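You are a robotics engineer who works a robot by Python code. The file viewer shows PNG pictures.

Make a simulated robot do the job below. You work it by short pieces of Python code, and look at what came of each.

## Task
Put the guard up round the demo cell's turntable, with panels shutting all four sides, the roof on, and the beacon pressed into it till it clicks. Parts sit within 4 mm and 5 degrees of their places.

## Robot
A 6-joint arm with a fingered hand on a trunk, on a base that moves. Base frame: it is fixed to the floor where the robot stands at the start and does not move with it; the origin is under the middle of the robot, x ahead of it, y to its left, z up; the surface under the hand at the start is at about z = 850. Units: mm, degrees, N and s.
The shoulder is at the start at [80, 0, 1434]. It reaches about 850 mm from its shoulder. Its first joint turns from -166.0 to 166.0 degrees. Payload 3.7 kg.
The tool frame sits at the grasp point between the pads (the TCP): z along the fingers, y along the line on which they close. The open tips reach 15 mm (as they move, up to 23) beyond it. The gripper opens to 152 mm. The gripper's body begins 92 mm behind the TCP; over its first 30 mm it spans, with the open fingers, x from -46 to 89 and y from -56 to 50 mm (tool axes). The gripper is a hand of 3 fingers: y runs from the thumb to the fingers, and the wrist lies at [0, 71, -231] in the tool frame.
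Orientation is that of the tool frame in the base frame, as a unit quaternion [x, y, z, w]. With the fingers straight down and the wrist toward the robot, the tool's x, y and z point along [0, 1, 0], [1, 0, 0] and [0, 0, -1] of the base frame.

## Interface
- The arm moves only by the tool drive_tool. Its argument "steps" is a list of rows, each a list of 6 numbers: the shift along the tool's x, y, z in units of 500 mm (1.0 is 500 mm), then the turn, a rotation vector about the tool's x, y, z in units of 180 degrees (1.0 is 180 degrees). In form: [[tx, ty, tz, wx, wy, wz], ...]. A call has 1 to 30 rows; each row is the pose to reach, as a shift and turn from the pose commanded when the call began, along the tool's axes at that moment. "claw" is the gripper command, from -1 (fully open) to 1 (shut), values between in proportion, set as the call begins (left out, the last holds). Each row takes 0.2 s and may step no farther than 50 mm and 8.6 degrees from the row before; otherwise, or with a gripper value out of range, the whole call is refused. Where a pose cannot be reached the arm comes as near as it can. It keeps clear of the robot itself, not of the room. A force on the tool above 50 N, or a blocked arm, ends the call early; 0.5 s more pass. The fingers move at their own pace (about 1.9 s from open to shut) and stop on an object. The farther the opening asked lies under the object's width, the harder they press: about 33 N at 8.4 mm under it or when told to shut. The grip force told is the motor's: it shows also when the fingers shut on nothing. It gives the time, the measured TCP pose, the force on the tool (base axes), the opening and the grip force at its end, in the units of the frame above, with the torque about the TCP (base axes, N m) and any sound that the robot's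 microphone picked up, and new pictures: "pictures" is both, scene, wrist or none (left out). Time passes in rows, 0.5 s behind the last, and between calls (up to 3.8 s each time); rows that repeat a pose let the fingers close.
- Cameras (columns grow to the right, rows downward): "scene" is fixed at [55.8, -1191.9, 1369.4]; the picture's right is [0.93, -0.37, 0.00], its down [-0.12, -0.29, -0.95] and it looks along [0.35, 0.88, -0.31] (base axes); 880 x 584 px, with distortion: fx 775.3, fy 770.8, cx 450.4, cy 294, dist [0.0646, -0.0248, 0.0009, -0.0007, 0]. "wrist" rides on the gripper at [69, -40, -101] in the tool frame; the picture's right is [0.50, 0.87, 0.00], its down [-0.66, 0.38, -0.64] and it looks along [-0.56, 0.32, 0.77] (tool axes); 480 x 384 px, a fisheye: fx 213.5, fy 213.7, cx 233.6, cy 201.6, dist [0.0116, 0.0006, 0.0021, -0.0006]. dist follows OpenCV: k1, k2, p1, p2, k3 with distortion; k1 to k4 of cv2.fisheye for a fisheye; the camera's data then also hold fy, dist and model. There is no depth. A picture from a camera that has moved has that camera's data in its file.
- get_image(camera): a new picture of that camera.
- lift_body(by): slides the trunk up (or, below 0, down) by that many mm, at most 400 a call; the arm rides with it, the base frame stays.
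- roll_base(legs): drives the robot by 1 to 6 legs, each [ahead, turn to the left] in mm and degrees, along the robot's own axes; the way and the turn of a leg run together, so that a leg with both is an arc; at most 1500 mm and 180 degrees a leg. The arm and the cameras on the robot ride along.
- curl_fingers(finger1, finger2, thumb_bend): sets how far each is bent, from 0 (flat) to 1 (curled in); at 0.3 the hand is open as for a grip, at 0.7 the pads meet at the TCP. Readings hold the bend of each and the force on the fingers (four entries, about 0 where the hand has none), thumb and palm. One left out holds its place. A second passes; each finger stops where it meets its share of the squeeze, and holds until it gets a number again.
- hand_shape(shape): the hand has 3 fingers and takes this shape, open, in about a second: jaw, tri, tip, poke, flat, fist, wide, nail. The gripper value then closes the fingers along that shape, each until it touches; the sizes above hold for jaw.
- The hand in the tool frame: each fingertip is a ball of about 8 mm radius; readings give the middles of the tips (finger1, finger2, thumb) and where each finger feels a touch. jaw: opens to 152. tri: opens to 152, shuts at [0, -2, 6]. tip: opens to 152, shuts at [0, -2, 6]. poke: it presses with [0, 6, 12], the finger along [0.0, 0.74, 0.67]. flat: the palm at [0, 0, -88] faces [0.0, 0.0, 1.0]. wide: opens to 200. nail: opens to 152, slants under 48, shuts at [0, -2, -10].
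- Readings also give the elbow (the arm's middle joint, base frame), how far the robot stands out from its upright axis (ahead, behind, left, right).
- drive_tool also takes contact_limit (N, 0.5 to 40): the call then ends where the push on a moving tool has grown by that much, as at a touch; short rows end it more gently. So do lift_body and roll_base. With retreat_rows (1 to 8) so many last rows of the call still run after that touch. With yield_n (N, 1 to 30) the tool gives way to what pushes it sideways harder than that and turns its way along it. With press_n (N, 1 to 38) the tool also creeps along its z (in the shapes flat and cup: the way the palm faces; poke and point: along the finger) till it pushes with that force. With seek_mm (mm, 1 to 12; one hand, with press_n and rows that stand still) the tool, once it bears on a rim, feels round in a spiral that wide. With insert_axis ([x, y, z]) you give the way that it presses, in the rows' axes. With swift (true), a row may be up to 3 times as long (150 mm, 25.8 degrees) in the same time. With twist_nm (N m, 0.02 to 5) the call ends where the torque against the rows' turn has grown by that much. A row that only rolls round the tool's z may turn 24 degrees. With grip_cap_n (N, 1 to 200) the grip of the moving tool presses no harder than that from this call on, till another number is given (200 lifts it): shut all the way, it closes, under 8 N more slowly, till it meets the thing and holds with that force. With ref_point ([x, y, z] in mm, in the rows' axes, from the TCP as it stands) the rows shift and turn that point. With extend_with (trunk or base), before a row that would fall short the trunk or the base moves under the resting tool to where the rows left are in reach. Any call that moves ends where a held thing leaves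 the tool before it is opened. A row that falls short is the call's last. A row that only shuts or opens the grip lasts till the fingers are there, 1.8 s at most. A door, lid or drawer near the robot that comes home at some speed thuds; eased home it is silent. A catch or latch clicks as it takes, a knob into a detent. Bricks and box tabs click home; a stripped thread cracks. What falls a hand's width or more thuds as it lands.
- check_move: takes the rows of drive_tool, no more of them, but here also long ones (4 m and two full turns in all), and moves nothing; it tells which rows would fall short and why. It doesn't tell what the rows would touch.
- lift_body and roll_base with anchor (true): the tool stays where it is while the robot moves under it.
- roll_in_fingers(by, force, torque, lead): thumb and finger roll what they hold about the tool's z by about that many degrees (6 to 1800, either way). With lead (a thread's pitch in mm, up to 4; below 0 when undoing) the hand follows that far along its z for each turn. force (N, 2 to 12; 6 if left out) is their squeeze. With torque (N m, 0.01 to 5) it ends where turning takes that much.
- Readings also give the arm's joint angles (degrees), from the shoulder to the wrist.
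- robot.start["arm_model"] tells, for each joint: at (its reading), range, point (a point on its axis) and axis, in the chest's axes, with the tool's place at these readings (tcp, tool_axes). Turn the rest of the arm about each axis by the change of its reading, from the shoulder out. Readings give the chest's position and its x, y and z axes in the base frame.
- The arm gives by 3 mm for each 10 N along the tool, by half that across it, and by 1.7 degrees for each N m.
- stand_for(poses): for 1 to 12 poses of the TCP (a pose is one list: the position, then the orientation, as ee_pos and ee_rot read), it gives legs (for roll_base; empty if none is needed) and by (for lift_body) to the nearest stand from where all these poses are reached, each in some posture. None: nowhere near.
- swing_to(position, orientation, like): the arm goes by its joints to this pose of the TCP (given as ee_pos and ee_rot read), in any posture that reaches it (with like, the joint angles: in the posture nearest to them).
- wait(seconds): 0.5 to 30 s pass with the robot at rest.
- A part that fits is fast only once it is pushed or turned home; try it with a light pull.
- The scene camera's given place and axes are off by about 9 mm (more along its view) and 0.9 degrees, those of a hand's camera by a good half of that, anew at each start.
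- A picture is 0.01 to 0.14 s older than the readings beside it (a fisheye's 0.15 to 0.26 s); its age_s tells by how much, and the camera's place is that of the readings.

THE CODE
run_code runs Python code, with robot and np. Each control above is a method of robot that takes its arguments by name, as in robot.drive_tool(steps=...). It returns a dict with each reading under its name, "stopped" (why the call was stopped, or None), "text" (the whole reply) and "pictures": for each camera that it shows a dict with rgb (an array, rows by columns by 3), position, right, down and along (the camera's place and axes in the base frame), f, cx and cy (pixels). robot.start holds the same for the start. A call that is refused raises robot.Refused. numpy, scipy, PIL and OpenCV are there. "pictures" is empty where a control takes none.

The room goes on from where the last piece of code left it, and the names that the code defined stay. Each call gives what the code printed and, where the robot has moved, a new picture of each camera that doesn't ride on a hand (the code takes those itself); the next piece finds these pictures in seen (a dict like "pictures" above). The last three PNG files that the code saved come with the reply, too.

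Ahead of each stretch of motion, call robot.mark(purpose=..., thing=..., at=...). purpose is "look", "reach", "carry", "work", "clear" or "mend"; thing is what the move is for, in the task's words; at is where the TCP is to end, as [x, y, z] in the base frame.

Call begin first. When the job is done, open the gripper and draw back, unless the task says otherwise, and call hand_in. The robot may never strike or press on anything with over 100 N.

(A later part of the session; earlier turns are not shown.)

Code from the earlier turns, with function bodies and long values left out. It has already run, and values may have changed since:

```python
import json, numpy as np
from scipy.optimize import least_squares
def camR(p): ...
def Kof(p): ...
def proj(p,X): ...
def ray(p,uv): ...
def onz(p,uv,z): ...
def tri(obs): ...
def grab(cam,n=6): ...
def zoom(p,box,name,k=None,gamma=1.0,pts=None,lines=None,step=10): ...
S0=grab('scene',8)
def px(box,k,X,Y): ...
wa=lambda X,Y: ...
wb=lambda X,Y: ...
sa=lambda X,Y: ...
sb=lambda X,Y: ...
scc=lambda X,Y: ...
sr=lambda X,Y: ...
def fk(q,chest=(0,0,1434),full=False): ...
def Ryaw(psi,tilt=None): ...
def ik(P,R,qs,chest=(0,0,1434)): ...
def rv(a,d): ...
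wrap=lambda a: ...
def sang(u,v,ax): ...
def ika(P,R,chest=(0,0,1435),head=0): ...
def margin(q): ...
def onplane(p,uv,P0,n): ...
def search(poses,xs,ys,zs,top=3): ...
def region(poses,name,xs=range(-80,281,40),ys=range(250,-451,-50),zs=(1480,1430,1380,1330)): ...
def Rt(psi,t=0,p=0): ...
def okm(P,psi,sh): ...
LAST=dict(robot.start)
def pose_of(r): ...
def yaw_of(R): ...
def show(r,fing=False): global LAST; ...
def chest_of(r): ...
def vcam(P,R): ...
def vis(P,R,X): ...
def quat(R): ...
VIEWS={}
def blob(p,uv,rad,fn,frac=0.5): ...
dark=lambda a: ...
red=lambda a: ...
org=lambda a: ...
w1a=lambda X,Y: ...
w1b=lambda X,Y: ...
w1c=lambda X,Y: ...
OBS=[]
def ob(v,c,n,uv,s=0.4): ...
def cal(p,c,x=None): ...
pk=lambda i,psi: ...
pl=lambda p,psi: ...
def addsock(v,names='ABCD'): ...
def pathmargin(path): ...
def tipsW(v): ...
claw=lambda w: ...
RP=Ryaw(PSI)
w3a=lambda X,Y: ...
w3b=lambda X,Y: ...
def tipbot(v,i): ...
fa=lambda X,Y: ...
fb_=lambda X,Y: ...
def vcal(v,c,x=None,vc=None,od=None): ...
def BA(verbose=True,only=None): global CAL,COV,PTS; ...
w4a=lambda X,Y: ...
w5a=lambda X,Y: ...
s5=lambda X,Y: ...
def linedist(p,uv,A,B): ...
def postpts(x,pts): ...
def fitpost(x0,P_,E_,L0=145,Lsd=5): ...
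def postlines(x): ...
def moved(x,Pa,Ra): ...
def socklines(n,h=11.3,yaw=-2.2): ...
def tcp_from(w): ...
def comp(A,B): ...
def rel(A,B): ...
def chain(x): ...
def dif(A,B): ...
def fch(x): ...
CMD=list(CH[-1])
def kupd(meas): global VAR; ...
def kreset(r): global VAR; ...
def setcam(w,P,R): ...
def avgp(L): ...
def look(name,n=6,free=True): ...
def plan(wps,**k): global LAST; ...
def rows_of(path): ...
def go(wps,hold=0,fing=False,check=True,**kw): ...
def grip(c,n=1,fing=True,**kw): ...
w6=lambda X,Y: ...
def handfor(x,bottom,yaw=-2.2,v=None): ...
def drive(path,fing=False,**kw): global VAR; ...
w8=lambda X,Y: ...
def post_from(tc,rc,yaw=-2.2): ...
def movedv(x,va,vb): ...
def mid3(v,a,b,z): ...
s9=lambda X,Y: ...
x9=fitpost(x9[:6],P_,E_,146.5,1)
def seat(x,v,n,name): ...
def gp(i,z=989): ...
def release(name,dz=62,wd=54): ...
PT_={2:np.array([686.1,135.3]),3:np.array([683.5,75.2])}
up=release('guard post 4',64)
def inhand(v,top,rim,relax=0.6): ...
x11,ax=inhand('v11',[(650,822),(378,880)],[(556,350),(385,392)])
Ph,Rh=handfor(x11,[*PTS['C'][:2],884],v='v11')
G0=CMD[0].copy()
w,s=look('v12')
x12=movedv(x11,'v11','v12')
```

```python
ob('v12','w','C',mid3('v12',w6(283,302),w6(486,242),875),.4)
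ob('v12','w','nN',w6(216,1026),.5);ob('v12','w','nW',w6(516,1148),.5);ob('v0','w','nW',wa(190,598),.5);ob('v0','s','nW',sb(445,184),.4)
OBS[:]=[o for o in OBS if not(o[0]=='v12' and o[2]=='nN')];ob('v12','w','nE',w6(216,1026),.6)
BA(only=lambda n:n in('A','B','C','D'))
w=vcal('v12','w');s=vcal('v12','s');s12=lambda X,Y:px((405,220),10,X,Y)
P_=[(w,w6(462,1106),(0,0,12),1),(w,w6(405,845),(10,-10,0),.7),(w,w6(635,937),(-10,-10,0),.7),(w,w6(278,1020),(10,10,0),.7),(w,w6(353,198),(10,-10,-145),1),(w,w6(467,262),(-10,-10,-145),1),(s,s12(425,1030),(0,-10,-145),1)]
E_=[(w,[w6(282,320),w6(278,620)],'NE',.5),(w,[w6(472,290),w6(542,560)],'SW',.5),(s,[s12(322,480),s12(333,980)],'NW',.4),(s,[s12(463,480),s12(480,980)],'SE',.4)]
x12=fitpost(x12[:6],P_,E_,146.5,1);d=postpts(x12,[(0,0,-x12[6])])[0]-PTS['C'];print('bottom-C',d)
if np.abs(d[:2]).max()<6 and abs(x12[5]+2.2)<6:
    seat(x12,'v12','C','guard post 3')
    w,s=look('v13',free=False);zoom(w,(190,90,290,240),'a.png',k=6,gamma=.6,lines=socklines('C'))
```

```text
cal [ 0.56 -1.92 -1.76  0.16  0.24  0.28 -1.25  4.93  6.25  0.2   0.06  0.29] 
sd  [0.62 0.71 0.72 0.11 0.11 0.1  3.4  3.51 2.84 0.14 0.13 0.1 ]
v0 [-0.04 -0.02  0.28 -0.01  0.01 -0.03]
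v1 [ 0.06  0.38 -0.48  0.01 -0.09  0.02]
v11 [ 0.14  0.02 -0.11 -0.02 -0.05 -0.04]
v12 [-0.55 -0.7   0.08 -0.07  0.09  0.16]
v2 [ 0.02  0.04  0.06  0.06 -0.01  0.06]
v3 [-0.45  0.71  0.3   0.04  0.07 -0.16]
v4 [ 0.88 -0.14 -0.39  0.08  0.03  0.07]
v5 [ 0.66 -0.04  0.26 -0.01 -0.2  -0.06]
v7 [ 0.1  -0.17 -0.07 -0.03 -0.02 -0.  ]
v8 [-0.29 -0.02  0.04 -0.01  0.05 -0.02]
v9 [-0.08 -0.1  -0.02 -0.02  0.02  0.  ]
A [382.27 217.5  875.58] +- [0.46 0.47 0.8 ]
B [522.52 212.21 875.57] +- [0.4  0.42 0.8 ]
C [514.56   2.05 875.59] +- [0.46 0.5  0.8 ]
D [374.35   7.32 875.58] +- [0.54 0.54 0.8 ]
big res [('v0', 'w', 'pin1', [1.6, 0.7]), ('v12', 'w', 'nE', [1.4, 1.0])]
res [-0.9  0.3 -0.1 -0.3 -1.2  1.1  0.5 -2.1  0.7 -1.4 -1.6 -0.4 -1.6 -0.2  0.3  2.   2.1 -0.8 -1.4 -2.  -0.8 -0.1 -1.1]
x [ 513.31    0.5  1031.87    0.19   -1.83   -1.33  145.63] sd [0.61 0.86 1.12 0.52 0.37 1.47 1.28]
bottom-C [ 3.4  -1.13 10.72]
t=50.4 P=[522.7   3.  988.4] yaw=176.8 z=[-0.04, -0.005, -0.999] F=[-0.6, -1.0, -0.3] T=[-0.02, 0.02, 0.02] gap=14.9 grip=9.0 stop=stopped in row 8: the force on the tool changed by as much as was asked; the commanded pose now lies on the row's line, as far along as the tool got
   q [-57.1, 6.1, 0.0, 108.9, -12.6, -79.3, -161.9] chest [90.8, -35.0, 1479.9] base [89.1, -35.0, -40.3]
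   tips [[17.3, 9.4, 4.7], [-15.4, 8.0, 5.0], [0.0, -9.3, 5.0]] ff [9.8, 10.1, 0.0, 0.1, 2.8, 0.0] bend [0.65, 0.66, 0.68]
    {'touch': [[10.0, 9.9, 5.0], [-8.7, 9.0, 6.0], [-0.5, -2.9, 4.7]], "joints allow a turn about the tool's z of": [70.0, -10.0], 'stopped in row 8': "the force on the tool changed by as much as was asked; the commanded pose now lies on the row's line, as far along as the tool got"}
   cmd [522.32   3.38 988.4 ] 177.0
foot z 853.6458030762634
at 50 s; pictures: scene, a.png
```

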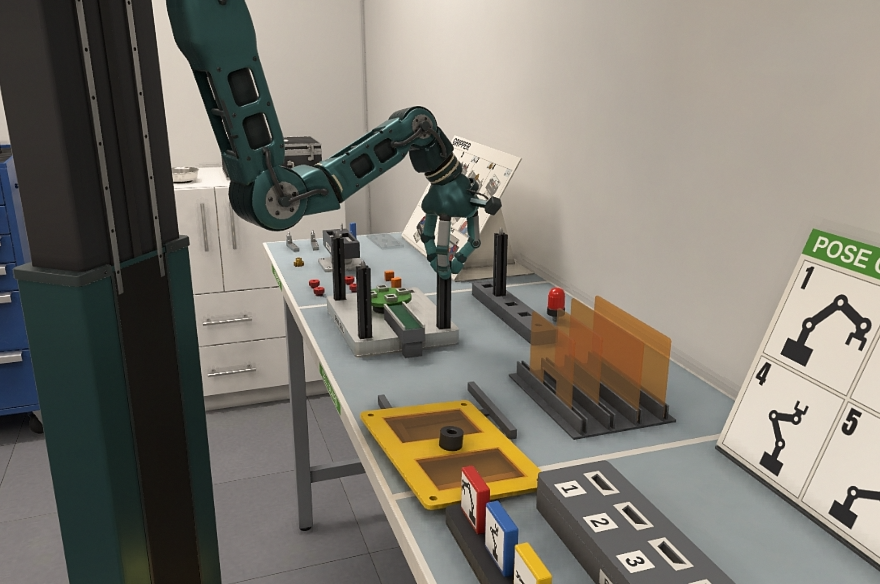

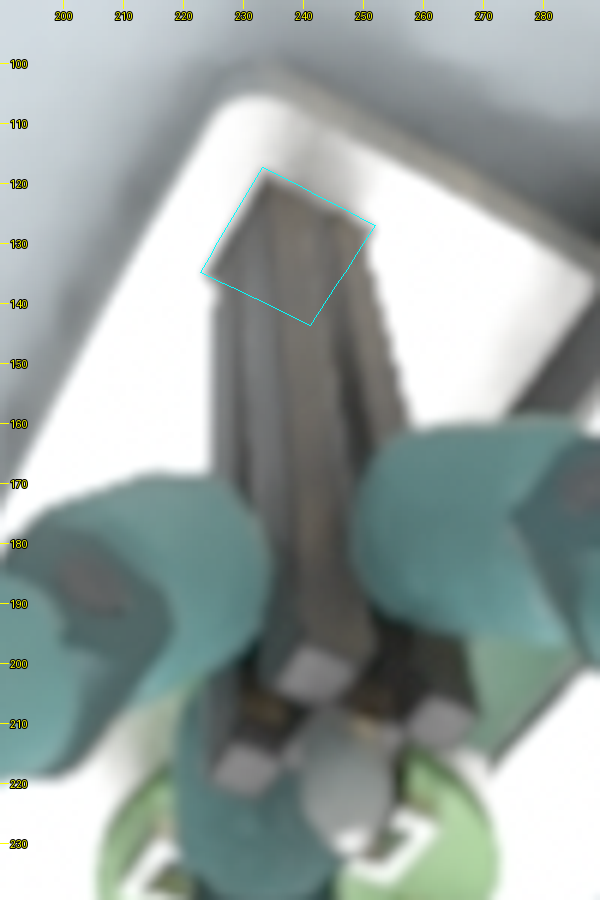

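```python
def gp(i,z=989): return np.r_[PT_[i],z]-1.0*RP[:,1]
up=release('guard post 3',62)
robot.mark(purpose='reach',thing='guard post 2',at=gp(2).tolist())
go([(up,CMD[1],12),(gp(2,1050),RP,14),(gp(2),RP)],vmax=34)
grip(1.0,2,grip_cap_n=9)
w,s=look('v14')
zoom(w,(160,70,320,260),'a.png',k=6,gamma=.6)
```

```text
t=51.8 P=[522.2   2.9 988.6] yaw=176.8 z=[-0.04, -0.005, -0.999] F=[-0.1, -0.8, -0.2] T=[0.0, -0.03, -0.01] gap=55.7 grip=0.1 stop=None
   q [-57.1, 6.1, 0.0, 108.8, -12.5, -79.2, -161.9] chest [90.9, -32.2, 1478.5] base [89.1, -35.0, -40.3]
    {'mean force': [0.08, 0.18, -0.05], "joints allow a turn about the tool's z of": [70.0, -10.0]}
   cmd [522.3    3.3  988.51] 177.0
t=54.5 P=[686.1 135.6 989.8] yaw=177.7 z=[0.001, -0.001, -1.0] F=[-0.5, -1.0, 0.3] T=[0.03, 0.0, 0.02] gap=54.9 grip=0.0 stop=None
   q [-66.1, 41.3, 0.0, 50.7, -21.0, -57.2, -146.1] chest [91.3, -31.9, 1478.5] base [89.1, -35.0, -40.3]
    {"joints allow a turn about the tool's z of": [30.0, -10.0]}
   cmd [686.94 135.32 989.29] 177.8
t=57.2 P=[685.7 135.3 989.6] yaw=177.7 z=[0.001, -0.001, -1.0] F=[0.1, 0.8, 0.0] T=[0.03, -0.01, 0.02] gap=18.1 grip=7.7 stop=None
   q [-66.1, 41.2, 0.0, 50.8, -21.0, -57.2, -146.1] chest [91.2, -32.1, 1478.5] base [89.1, -35.0, -40.3]
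   tips [[15.6, 9.0, 6.4], [-15.8, 9.1, 5.8], [0.1, -12.9, 5.5]] ff [6.2, 6.3, 0.0, 0.0, 3.1, 0.0] bend [0.65, 0.65, 0.66]
    {'mean force': [-0.07, 0.07, 0.0], 'touch': [[10.1, 8.8, 6.4], [-10.7, 9.2, 6.2], [0.4, -7.0, 5.0]], "joints allow a turn about the tool's z of": [30.0, -10.0]}
   cmd [686.75 135.31 989.37] 177.8
at 57 s; pictures: scene, a.png
```

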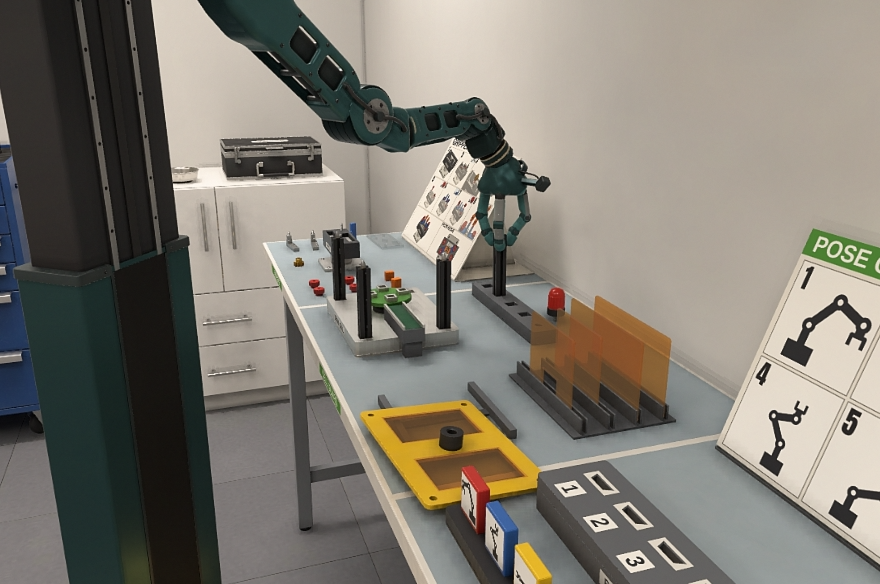

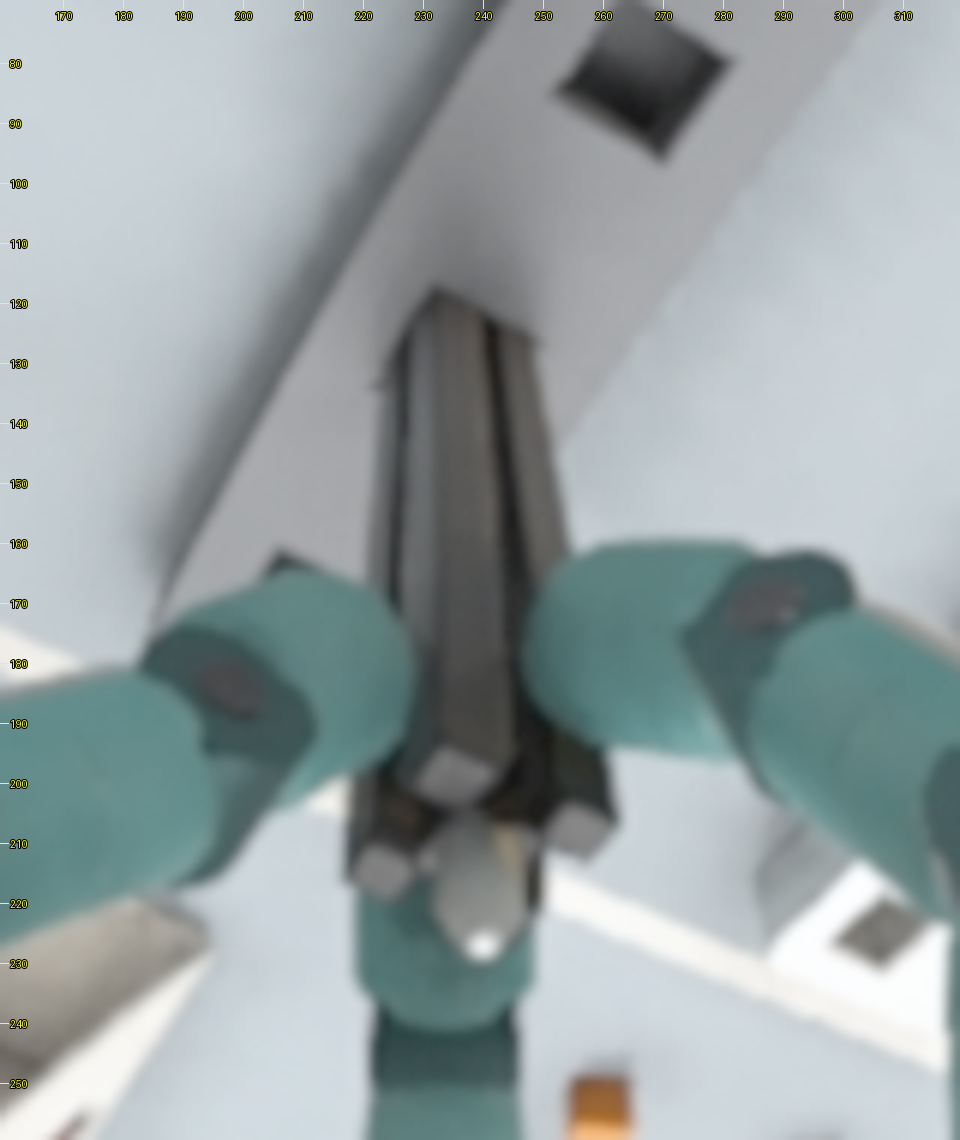

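```python
x14,ax=inhand('v14',[(619,820),(347,880)],[(542,342),(372,386)],relax=0.1)
Ph,Rh=handfor(x14,[*PTS['B'][:2],884],v='v14');G0=CMD[0].copy()
robot.mark(purpose='carry',thing='guard post 2',at=(Ph-[0,0,32]).tolist())
go([(G0+48*ax,CMD[1],16),(np.r_[Ph[:2]+[10,-5],G0[2]+45],Rh,10),(Ph,Rh)],vmax=30,fing=True)
w,s=look('v15');x15=movedv(x14,'v14','v15')
zoom(w,(190,90,290,240),'a.png',k=8,gamma=.6)
zoom(w,(190,90,290,240),'c.png',k=8,gamma=.6,lines=postlines(x15)+socklines('B'))
zoom(s,(370,195,450,315),'b.png',k=10,gamma=.6,lines=postlines(x15)+socklines('B'))
```

```text
top [-0.46  4.31 -9.56] rim [  0.15   1.51 113.94] [685.02 135.4  875.  ]
t=59.5 P=[ 528.   212.5 1022.8] yaw=177.8 z=[-0.024, 0.002, -1.0] F=[-0.4, 0.2, -1.7] T=[0.0, -0.02, -0.02] gap=17.3 grip=8.9 stop=None
   q [-84.3, 24.9, 0.0, 88.0, -26.9, -84.6, -138.1] chest [91.3, -32.0, 1478.5] base [89.1, -35.0, -40.3]
   tips [[15.6, 9.0, 6.4], [-15.4, 9.2, 6.2], [0.1, -12.9, 5.5]] ff [8.6, 8.7, 0.1, 0.0, 4.3, 0.0] bend [0.65, 0.65, 0.66]
    {'touch': [[10.3, 9.2, 5.7], [-9.8, 8.7, 5.9], [0.2, -6.8, 5.0]], "joints allow a turn about the tool's z of": [60.0, -30.0]}
   cmd [ 527.03  211.66 1021.32] 177.8
at 59 s; pictures: scene, a.png, c.png, b.png
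```

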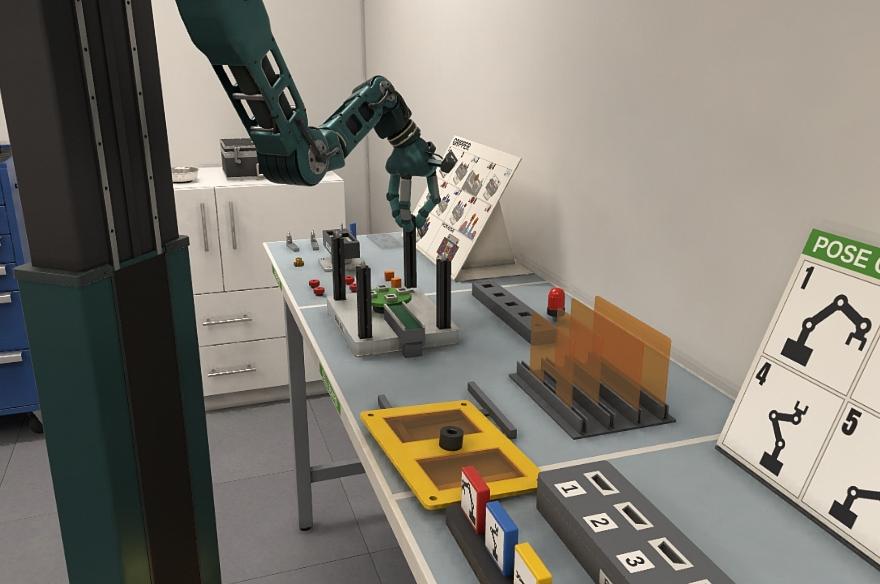

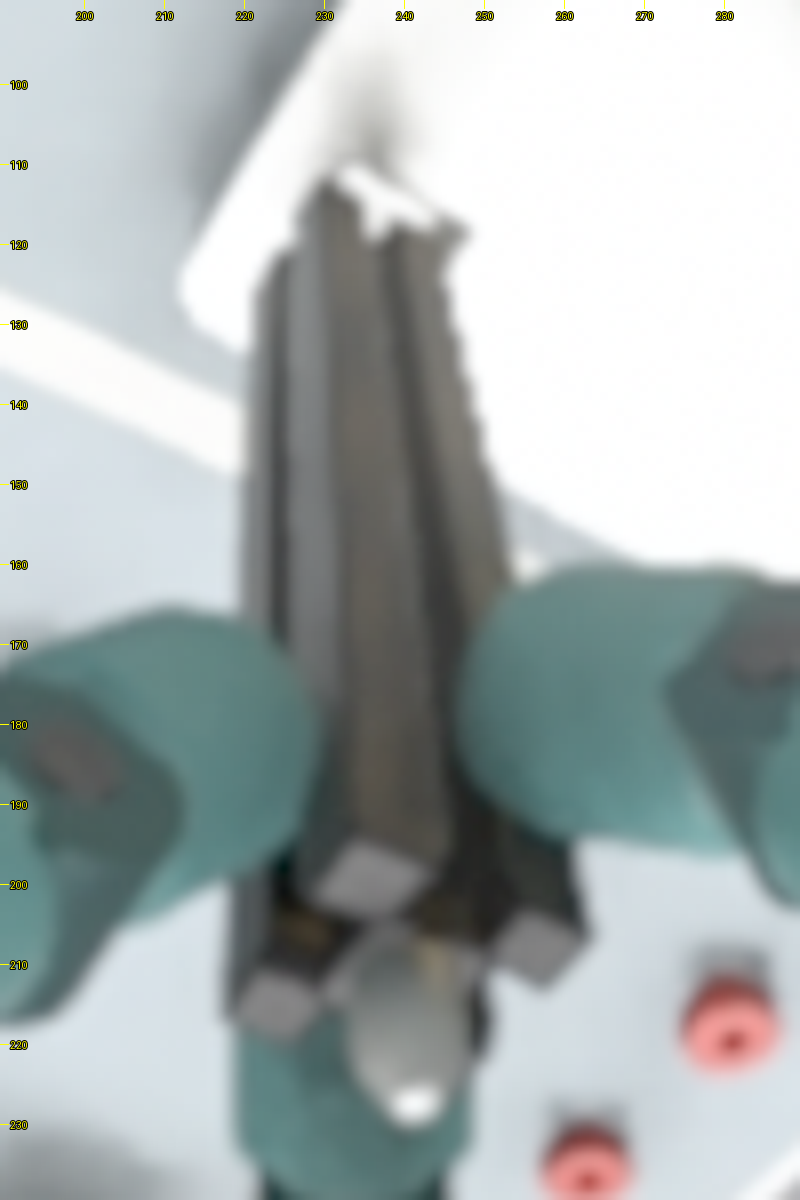

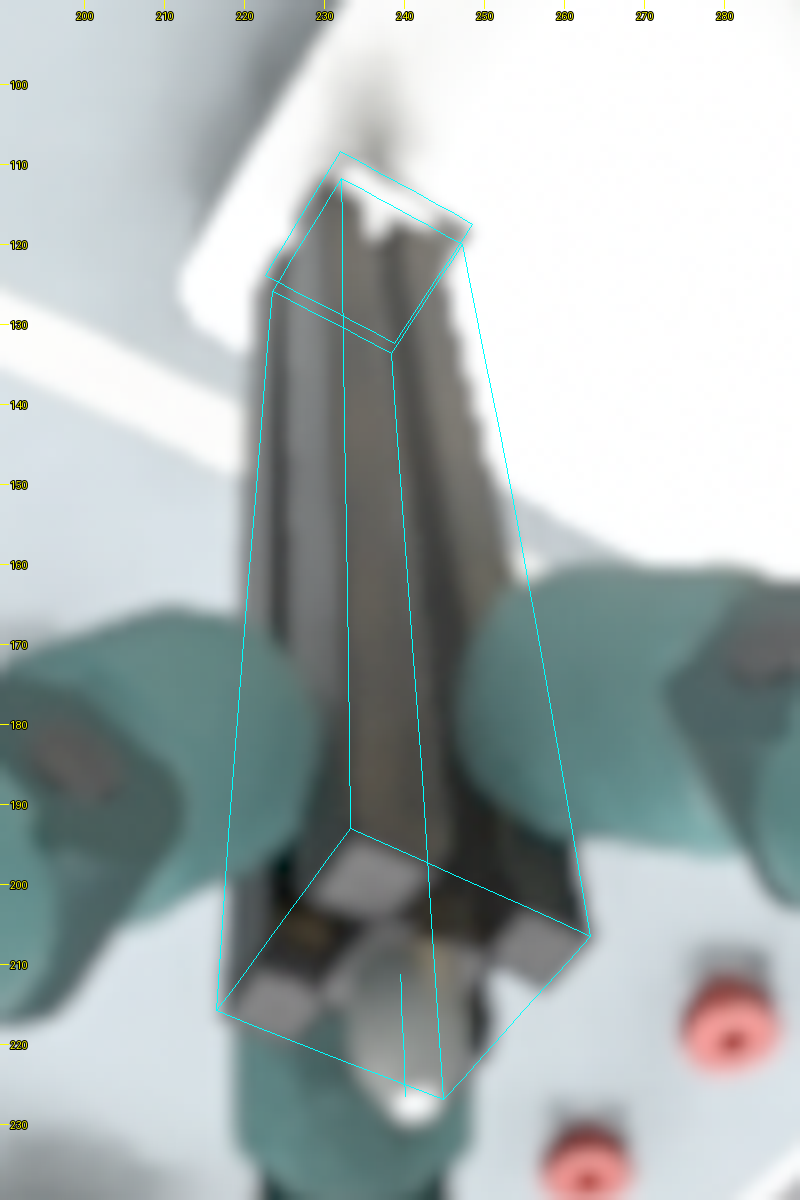

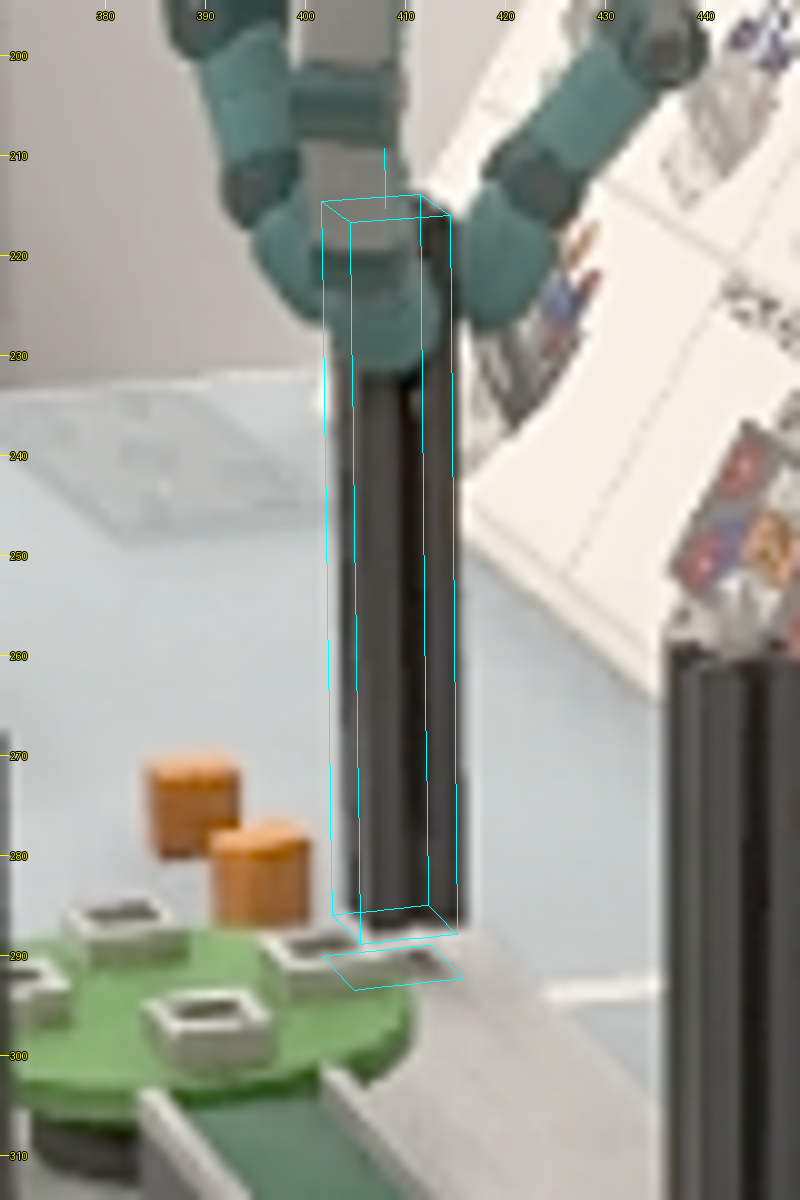

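```python
w=vcal('v15','w');s=vcal('v15','s');s15=lambda X,Y:px((370,195),10,X,Y)
P_=[(w,w6(412,1104),(0,0,12),1),(w,w6(358,840),(10,-10,0),.7),(w,w6(595,937),(-10,-10,0),.7),(w,w6(228,1015),(10,10,0),.7),(w,w6(328,178),(10,-10,-145),1),(w,w6(440,240),(-10,-10,-145),1.2),(s,s15(420,932),(0,-10,-145),1)]
E_=[(w,[w6(253,300),w6(238,590)],'NE',.5),(w,[w6(451,290),w6(508,540)],'SW',.5),(s,[s15(336,480),s15(346,880)],'NW',.4),(s,[s15(461,500),s15(468,880)],'SE',.4)]
x15=fitpost(x15[:6],P_,E_,146,1);d=postpts(x15,[(0,0,-x15[6])])[0]-PTS['B'];print('bottom-B',d)
if np.abs(d[:2]).max()<6 and abs(x15[5]+2.2)<6:
    seat(x15,'v15','B','guard post 2')
    w,s=look('v16',free=False);zoom(w,(190,90,290,240),'a.png',k=6,gamma=.6,lines=socklines('B'))
```

```text
res [-0.   0.4 -0.2 -0.2 -0.9  0.1  0.3 -1.3  0.5 -1.  -0.3  0.2  0.1  0.2 -0.   0.6  0.3 -0.6 -0.7 -1.4 -0.2 -0.9  0.2]
x [ 522.91  212.28 1031.55    0.23   -1.25   -2.48  145.95] sd [0.62 0.93 1.18 0.43 0.32 1.19 0.92]
bottom-B [ 3.58  0.6  10.06]
t=61.8 P=[526.  211.9 988.3] yaw=178.2 z=[-0.044, 0.002, -0.999] F=[-0.2, -0.4, -0.6] T=[0.01, 0.0, 0.03] gap=17.3 grip=9.2 stop=stopped in row 8: the force on the tool changed by as much as was asked; the commanded pose now lies on the row's line, as far along as the tool got
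   q [-83.8, 24.3, 0.0, 82.1, -26.1, -79.2, -135.9] chest [91.8, -32.4, 1478.9] base [89.1, -35.0, -40.3]
   tips [[15.6, 9.0, 6.4], [-15.4, 9.2, 6.2], [0.1, -12.9, 5.5]] ff [8.9, 9.4, 0.0, 0.1, 4.7, 0.0] bend [0.65, 0.65, 0.66]
    {'touch': [[10.5, 9.3, 6.1], [-10.3, 8.6, 5.8], [0.5, -6.1, 5.3]], "joints allow a turn about the tool's z of": [110.0, -30.0], 'stopped in row 8': "the force on the tool changed by as much as was asked; the commanded pose now lies on the row's line, as far along as the tool got"}
   cmd [526.47 211.55 988.3 ] 178.1
foot z 852.7646089006379
at 62 s; pictures: scene, a.png
```

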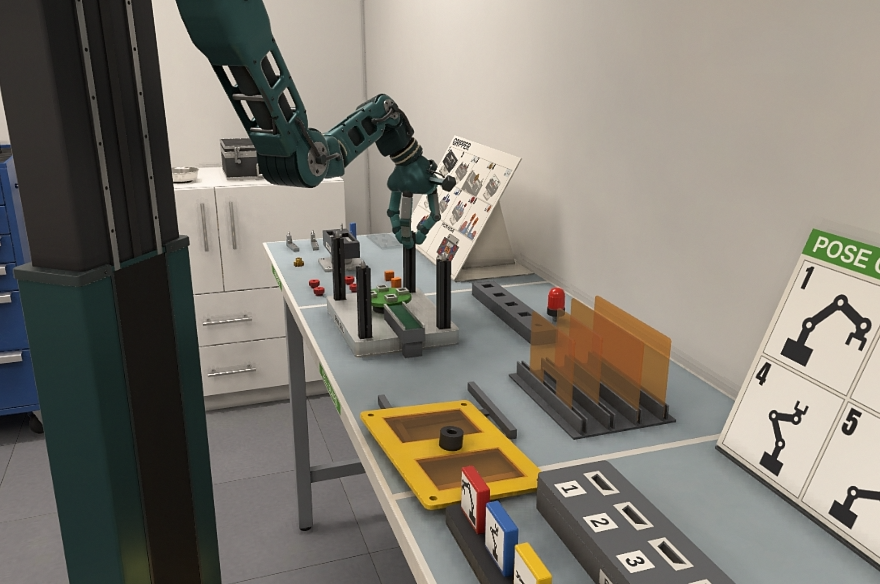

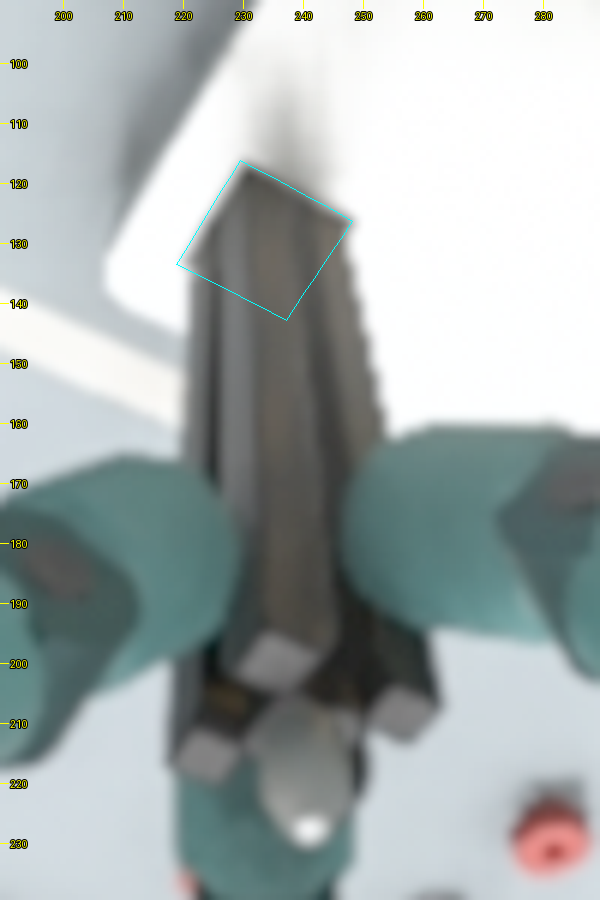

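```python
Sc=cal(S0,'s')
nb=onz(Sc,[scc(592,1072),scc(782,1040),scc(970,1008),scc(1160,975)],853)
fb=onz(Sc,[scc(120,652),scc(575,1075)],853);dy=fb[0]-fb[1];dy/=np.linalg.norm(dy);nn=np.array([dy[1],-dy[0],0]);print(dy)
PAN={}
for i,(a,b) in enumerate([((223,203),(527,425)),((400,190),(718,398)),((500,120),(1010,452)),((668,103),(1200,410))]):
    T=onplane(Sc,[scc(*a),scc(*b)],nb[i],nn);PAN[i]=T.mean(0);print(i,T.ravel(),PAN[i],np.linalg.norm(T[0]-T[1]))
print('roof boss top',onz(Sc,[sr(610,370)],885),onz(Sc,[sr(610,370)],895),'holes',onz(Sc,[sr(125,270),sr(683,206),sr(499,768)],868))
A_,B_,C_,D_=[PTS[k] for k in 'ABCD'];N=(A_+B_)[:2]/2;Sx=(C_+D_)[:2]/2;Wn=(A_+D_)[:2]/2;E=(B_+C_)[:2]/2;CEN=(N+Sx)/2
pk=lambda i,psi:[((*PAN[i][:2],z),psi) for z in(966,1005)]
pl=lambda p,psi:[((*p,z),psi) for z in(989,1118)]
xs=range(140,281,20);ys=range(-240,-401,-20)
short=pk(0,118)+pk(1,118)+pl(N,208)+pl(Sx,208);long_=pk(2,178)+pk(3,178)+pl(Wn,178)+pl(E,178)
for z in(1479,1450):
    region(short,f'short z={z}',xs,ys,(z,));region(long_,f'long z={z}',xs,ys,(z,))
```

```text
[0.03 1.   0.  ]
0 [ 574.27 -212.57  973.32  570.57 -346.62  972.83] [ 572.42 -279.59  973.08] 134.1012813762602
1 [ 615.51 -215.76  972.18  611.84 -348.43  973.31] [ 613.67 -282.1   972.75] 132.72503634102182
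2 [ 658.3  -184.21  973.16  652.73 -386.2   970.49] [ 655.51 -285.21  971.82] 202.0790541108914
3 [ 701.84 -184.14  972.01  696.28 -385.5   972.76] [ 699.06 -284.82  972.38] 201.4303588778548
roof boss top [[ 381.96 -372.25  885.  ]] [[ 375.14 -389.31  895.  ]] holes [[ 307.89 -259.42  868.  ]
 [ 438.84 -275.54  868.  ]
 [ 317.73 -478.19  868.  ]]
short z=1479
   y\x  140  160  180  200  220  240  260  280
  -240    0    1    2    4    5    5    3    2
  -260    2    3    4    6    7    5    4    2
  -280    3    5    6    7    7    6    5    3
  -300    0    4    8    9    8    7    6    4
  -320    .    .    0    3    6    8    7    5
  -340    .    .    .    .    .    0    3    4
long z=1479
   y\x  140  160  180  200  220  240  260  280
  -340    .    1    1    1    1    1    0    .
  -360    .    .    1    4    4    3    2    0
  -380    .    .    .    .    1    5    4    3
  -400    .    .    .    .    .    .    0    3
short z=1450
   y\x  140  160  180  200  220  240  260  280
  -240    .    0    1    1    .    .    .    .
  -260    0    2    3    2    0    .    .    .
  -280    2    3    4    3    1    0    .    .
  -300    4    5    6    4    3    1    .    .
  -320    .    2    6    6    4    2    1    .
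  -340    .    .    .    0    3    2    1    .
long z=1450
   y\x  140  160  180  200  220  240  260  280
  -340    1    1    1    1    0    .    .    .
  -360    .    2    3    3    2    0    .    .
  -380    .    .    .    3    4    2    1    .
  -400    .    .    .    .    .    3    3    2
at 62 s; pictures: none, as the robot has not moved
```

```python
def endpose(legs,x,y,h):
    out=[]
    for a,t in legs:
        for k in range(10):
            h+=t/20;x+=a/10*np.cos(np.radians(h));y+=a/10*np.sin(np.radians(h));h+=t/20;out.append((x,y,h))
    return out
ch,h=chest_of(LAST);tgt3=np.array([245,-345.]);hf=-30
def fl(v):
    e=endpose([[40,v[0]],[v[1],0],[40,hf-h-v[0]]],91.2,-33,h)[-1];return np.array(e[:2])+80*np.array([np.cos(np.radians(hf)),np.sin(np.radians(hf))])-tgt3
v=least_squares(fl,[-37,220]).x;legs=[[40,round(v[0],1)],[round(v[1]),0],[40,round(hf-h-v[0],1)]];print(legs)
PH=np.r_[PAN[0][:2],1035];R118=Ryaw(118)
print([round(margin(ika(PH,R118,(x,y,1479),hh)[0])) for x,y,hh in endpose(legs,91.2,-33,h)[::3]])
up=release('guard post 2',64,50)
robot.mark(purpose='reach',thing='notched panel',at=PH.tolist())
go([(up,CMD[1],12),(PH+[-8,80,18],Ryaw(126),30),(PH,R118)],vmax=40)
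w,s=look('v17')
zoom(w,(0,0,480,384),'a.png',k=3,step=20)
```

```text
[[40, np.float64(-38.2)], [211, 0], [40, np.float64(48.5)]]
[28, 27, 26, 26, 20, 15, 10, 6, 4, 3]
t=63.2 P=[527.2 211.2 988.1] yaw=178.2 z=[-0.044, 0.002, -0.999] F=[0.5, 0.2, 0.7] T=[0.01, 0.0, 0.01] gap=49.5 grip=0.0 stop=None
   q [-83.7, 24.3, 0.0, 82.0, -26.0, -79.1, -135.9] chest [89.2, -33.1, 1477.9] base [89.1, -35.0, -40.3]
    {'mean force': [0.1, 0.18, 0.31], "joints allow a turn about the tool's z of": [110.0, -30.0]}
   cmd [526.59 211.49 988.19] 178.1
t=67.4 P=[ 573.3 -280.6 1035.5] yaw=118.1 z=[-0.001, -0.004, -1.0] F=[-0.4, 0.1, 0.9] T=[0.01, 0.02, 0.0] gap=49.8 grip=0.0 stop=None
   q [-21.5, 22.1, 0.0, 95.3, -26.2, -86.2, -142.7] chest [89.2, -33.2, 1477.9] base [89.1, -35.0, -40.3]
    {"joints allow a turn about the tool's z of": [60.0, -30.0]}
   cmd [ 572.56 -279.76 1035.18] 118.0
at 67 s; pictures: scene, a.png
```

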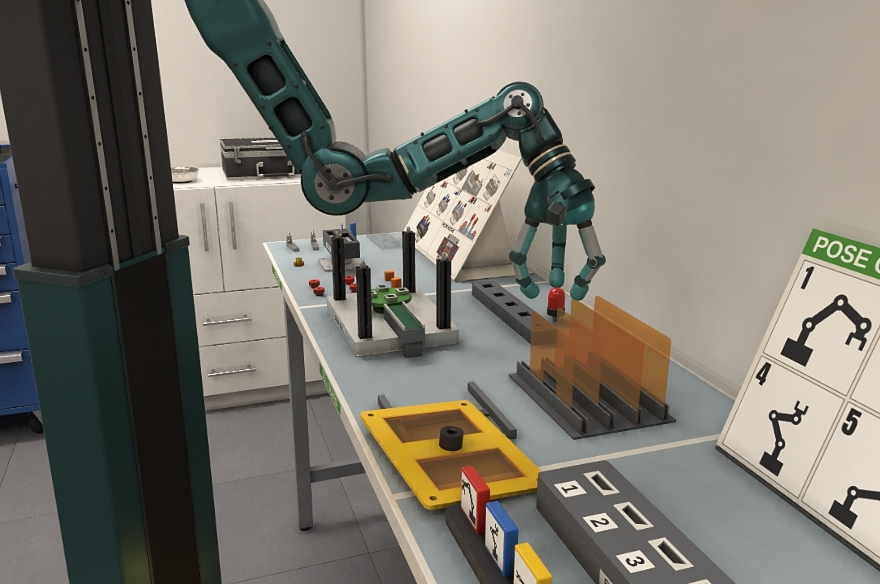

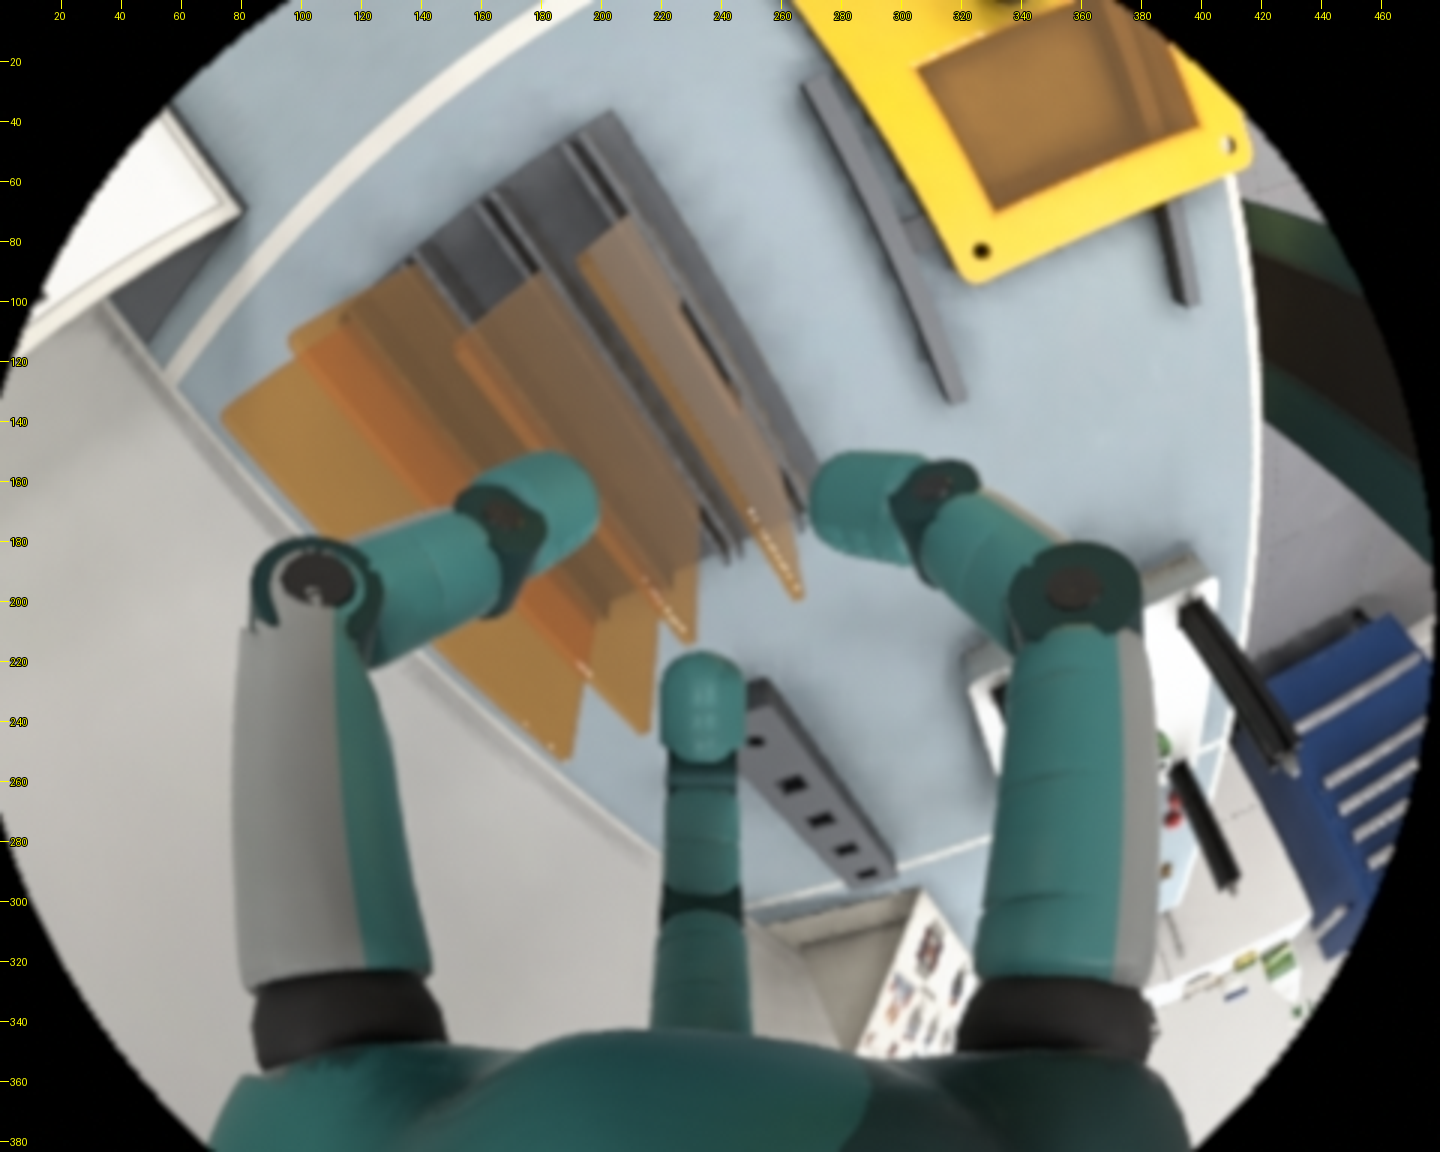

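```python
robot.mark(purpose='reach',thing='notched panel',at=PH.tolist())
r=show(robot.roll_base(legs=[[40,-38.2],[211,0],[40,48.5]],anchor=True),True);kreset(r)
def shoulder():
    ch,h=chest_of(LAST);return ch+80*np.array([np.cos(np.radians(h)),np.sin(np.radians(h)),0])
print(shoulder())
w,s=look('v18')
zoom(w,(60,20,290,270),'a.png',k=5,gamma=.8)
zoom(w,(250,0,440,310),'b.png',k=4,gamma=.8)
```

```text
t=84.8 P=[ 571.9 -280.4 1034.4] yaw=117.9 z=[0.0, 0.006, -1.0] F=[0.3, -1.1, -0.6] T=[0.02, 0.02, -0.02] gap=49.8 grip=0.0 stop=None
   q [-53.6, 8.5, 0.0, 115.9, -43.9, -112.9, -116.5] chest [175.3, -305.6, 1478.7] base [175.7, -307.9, -30.6]
   tips [[29.1, 17.1, 5.5], [-28.8, 16.8, 5.0], [0.6, -33.2, 5.9]] ff [0.1, 0.0, 0.1, 0.0, 0.0, 0.1] bend [0.57, 0.57, 0.57]
[ 244.37 -345.96 1478.7 ]
at 85 s; pictures: scene, a.png, b.png
```

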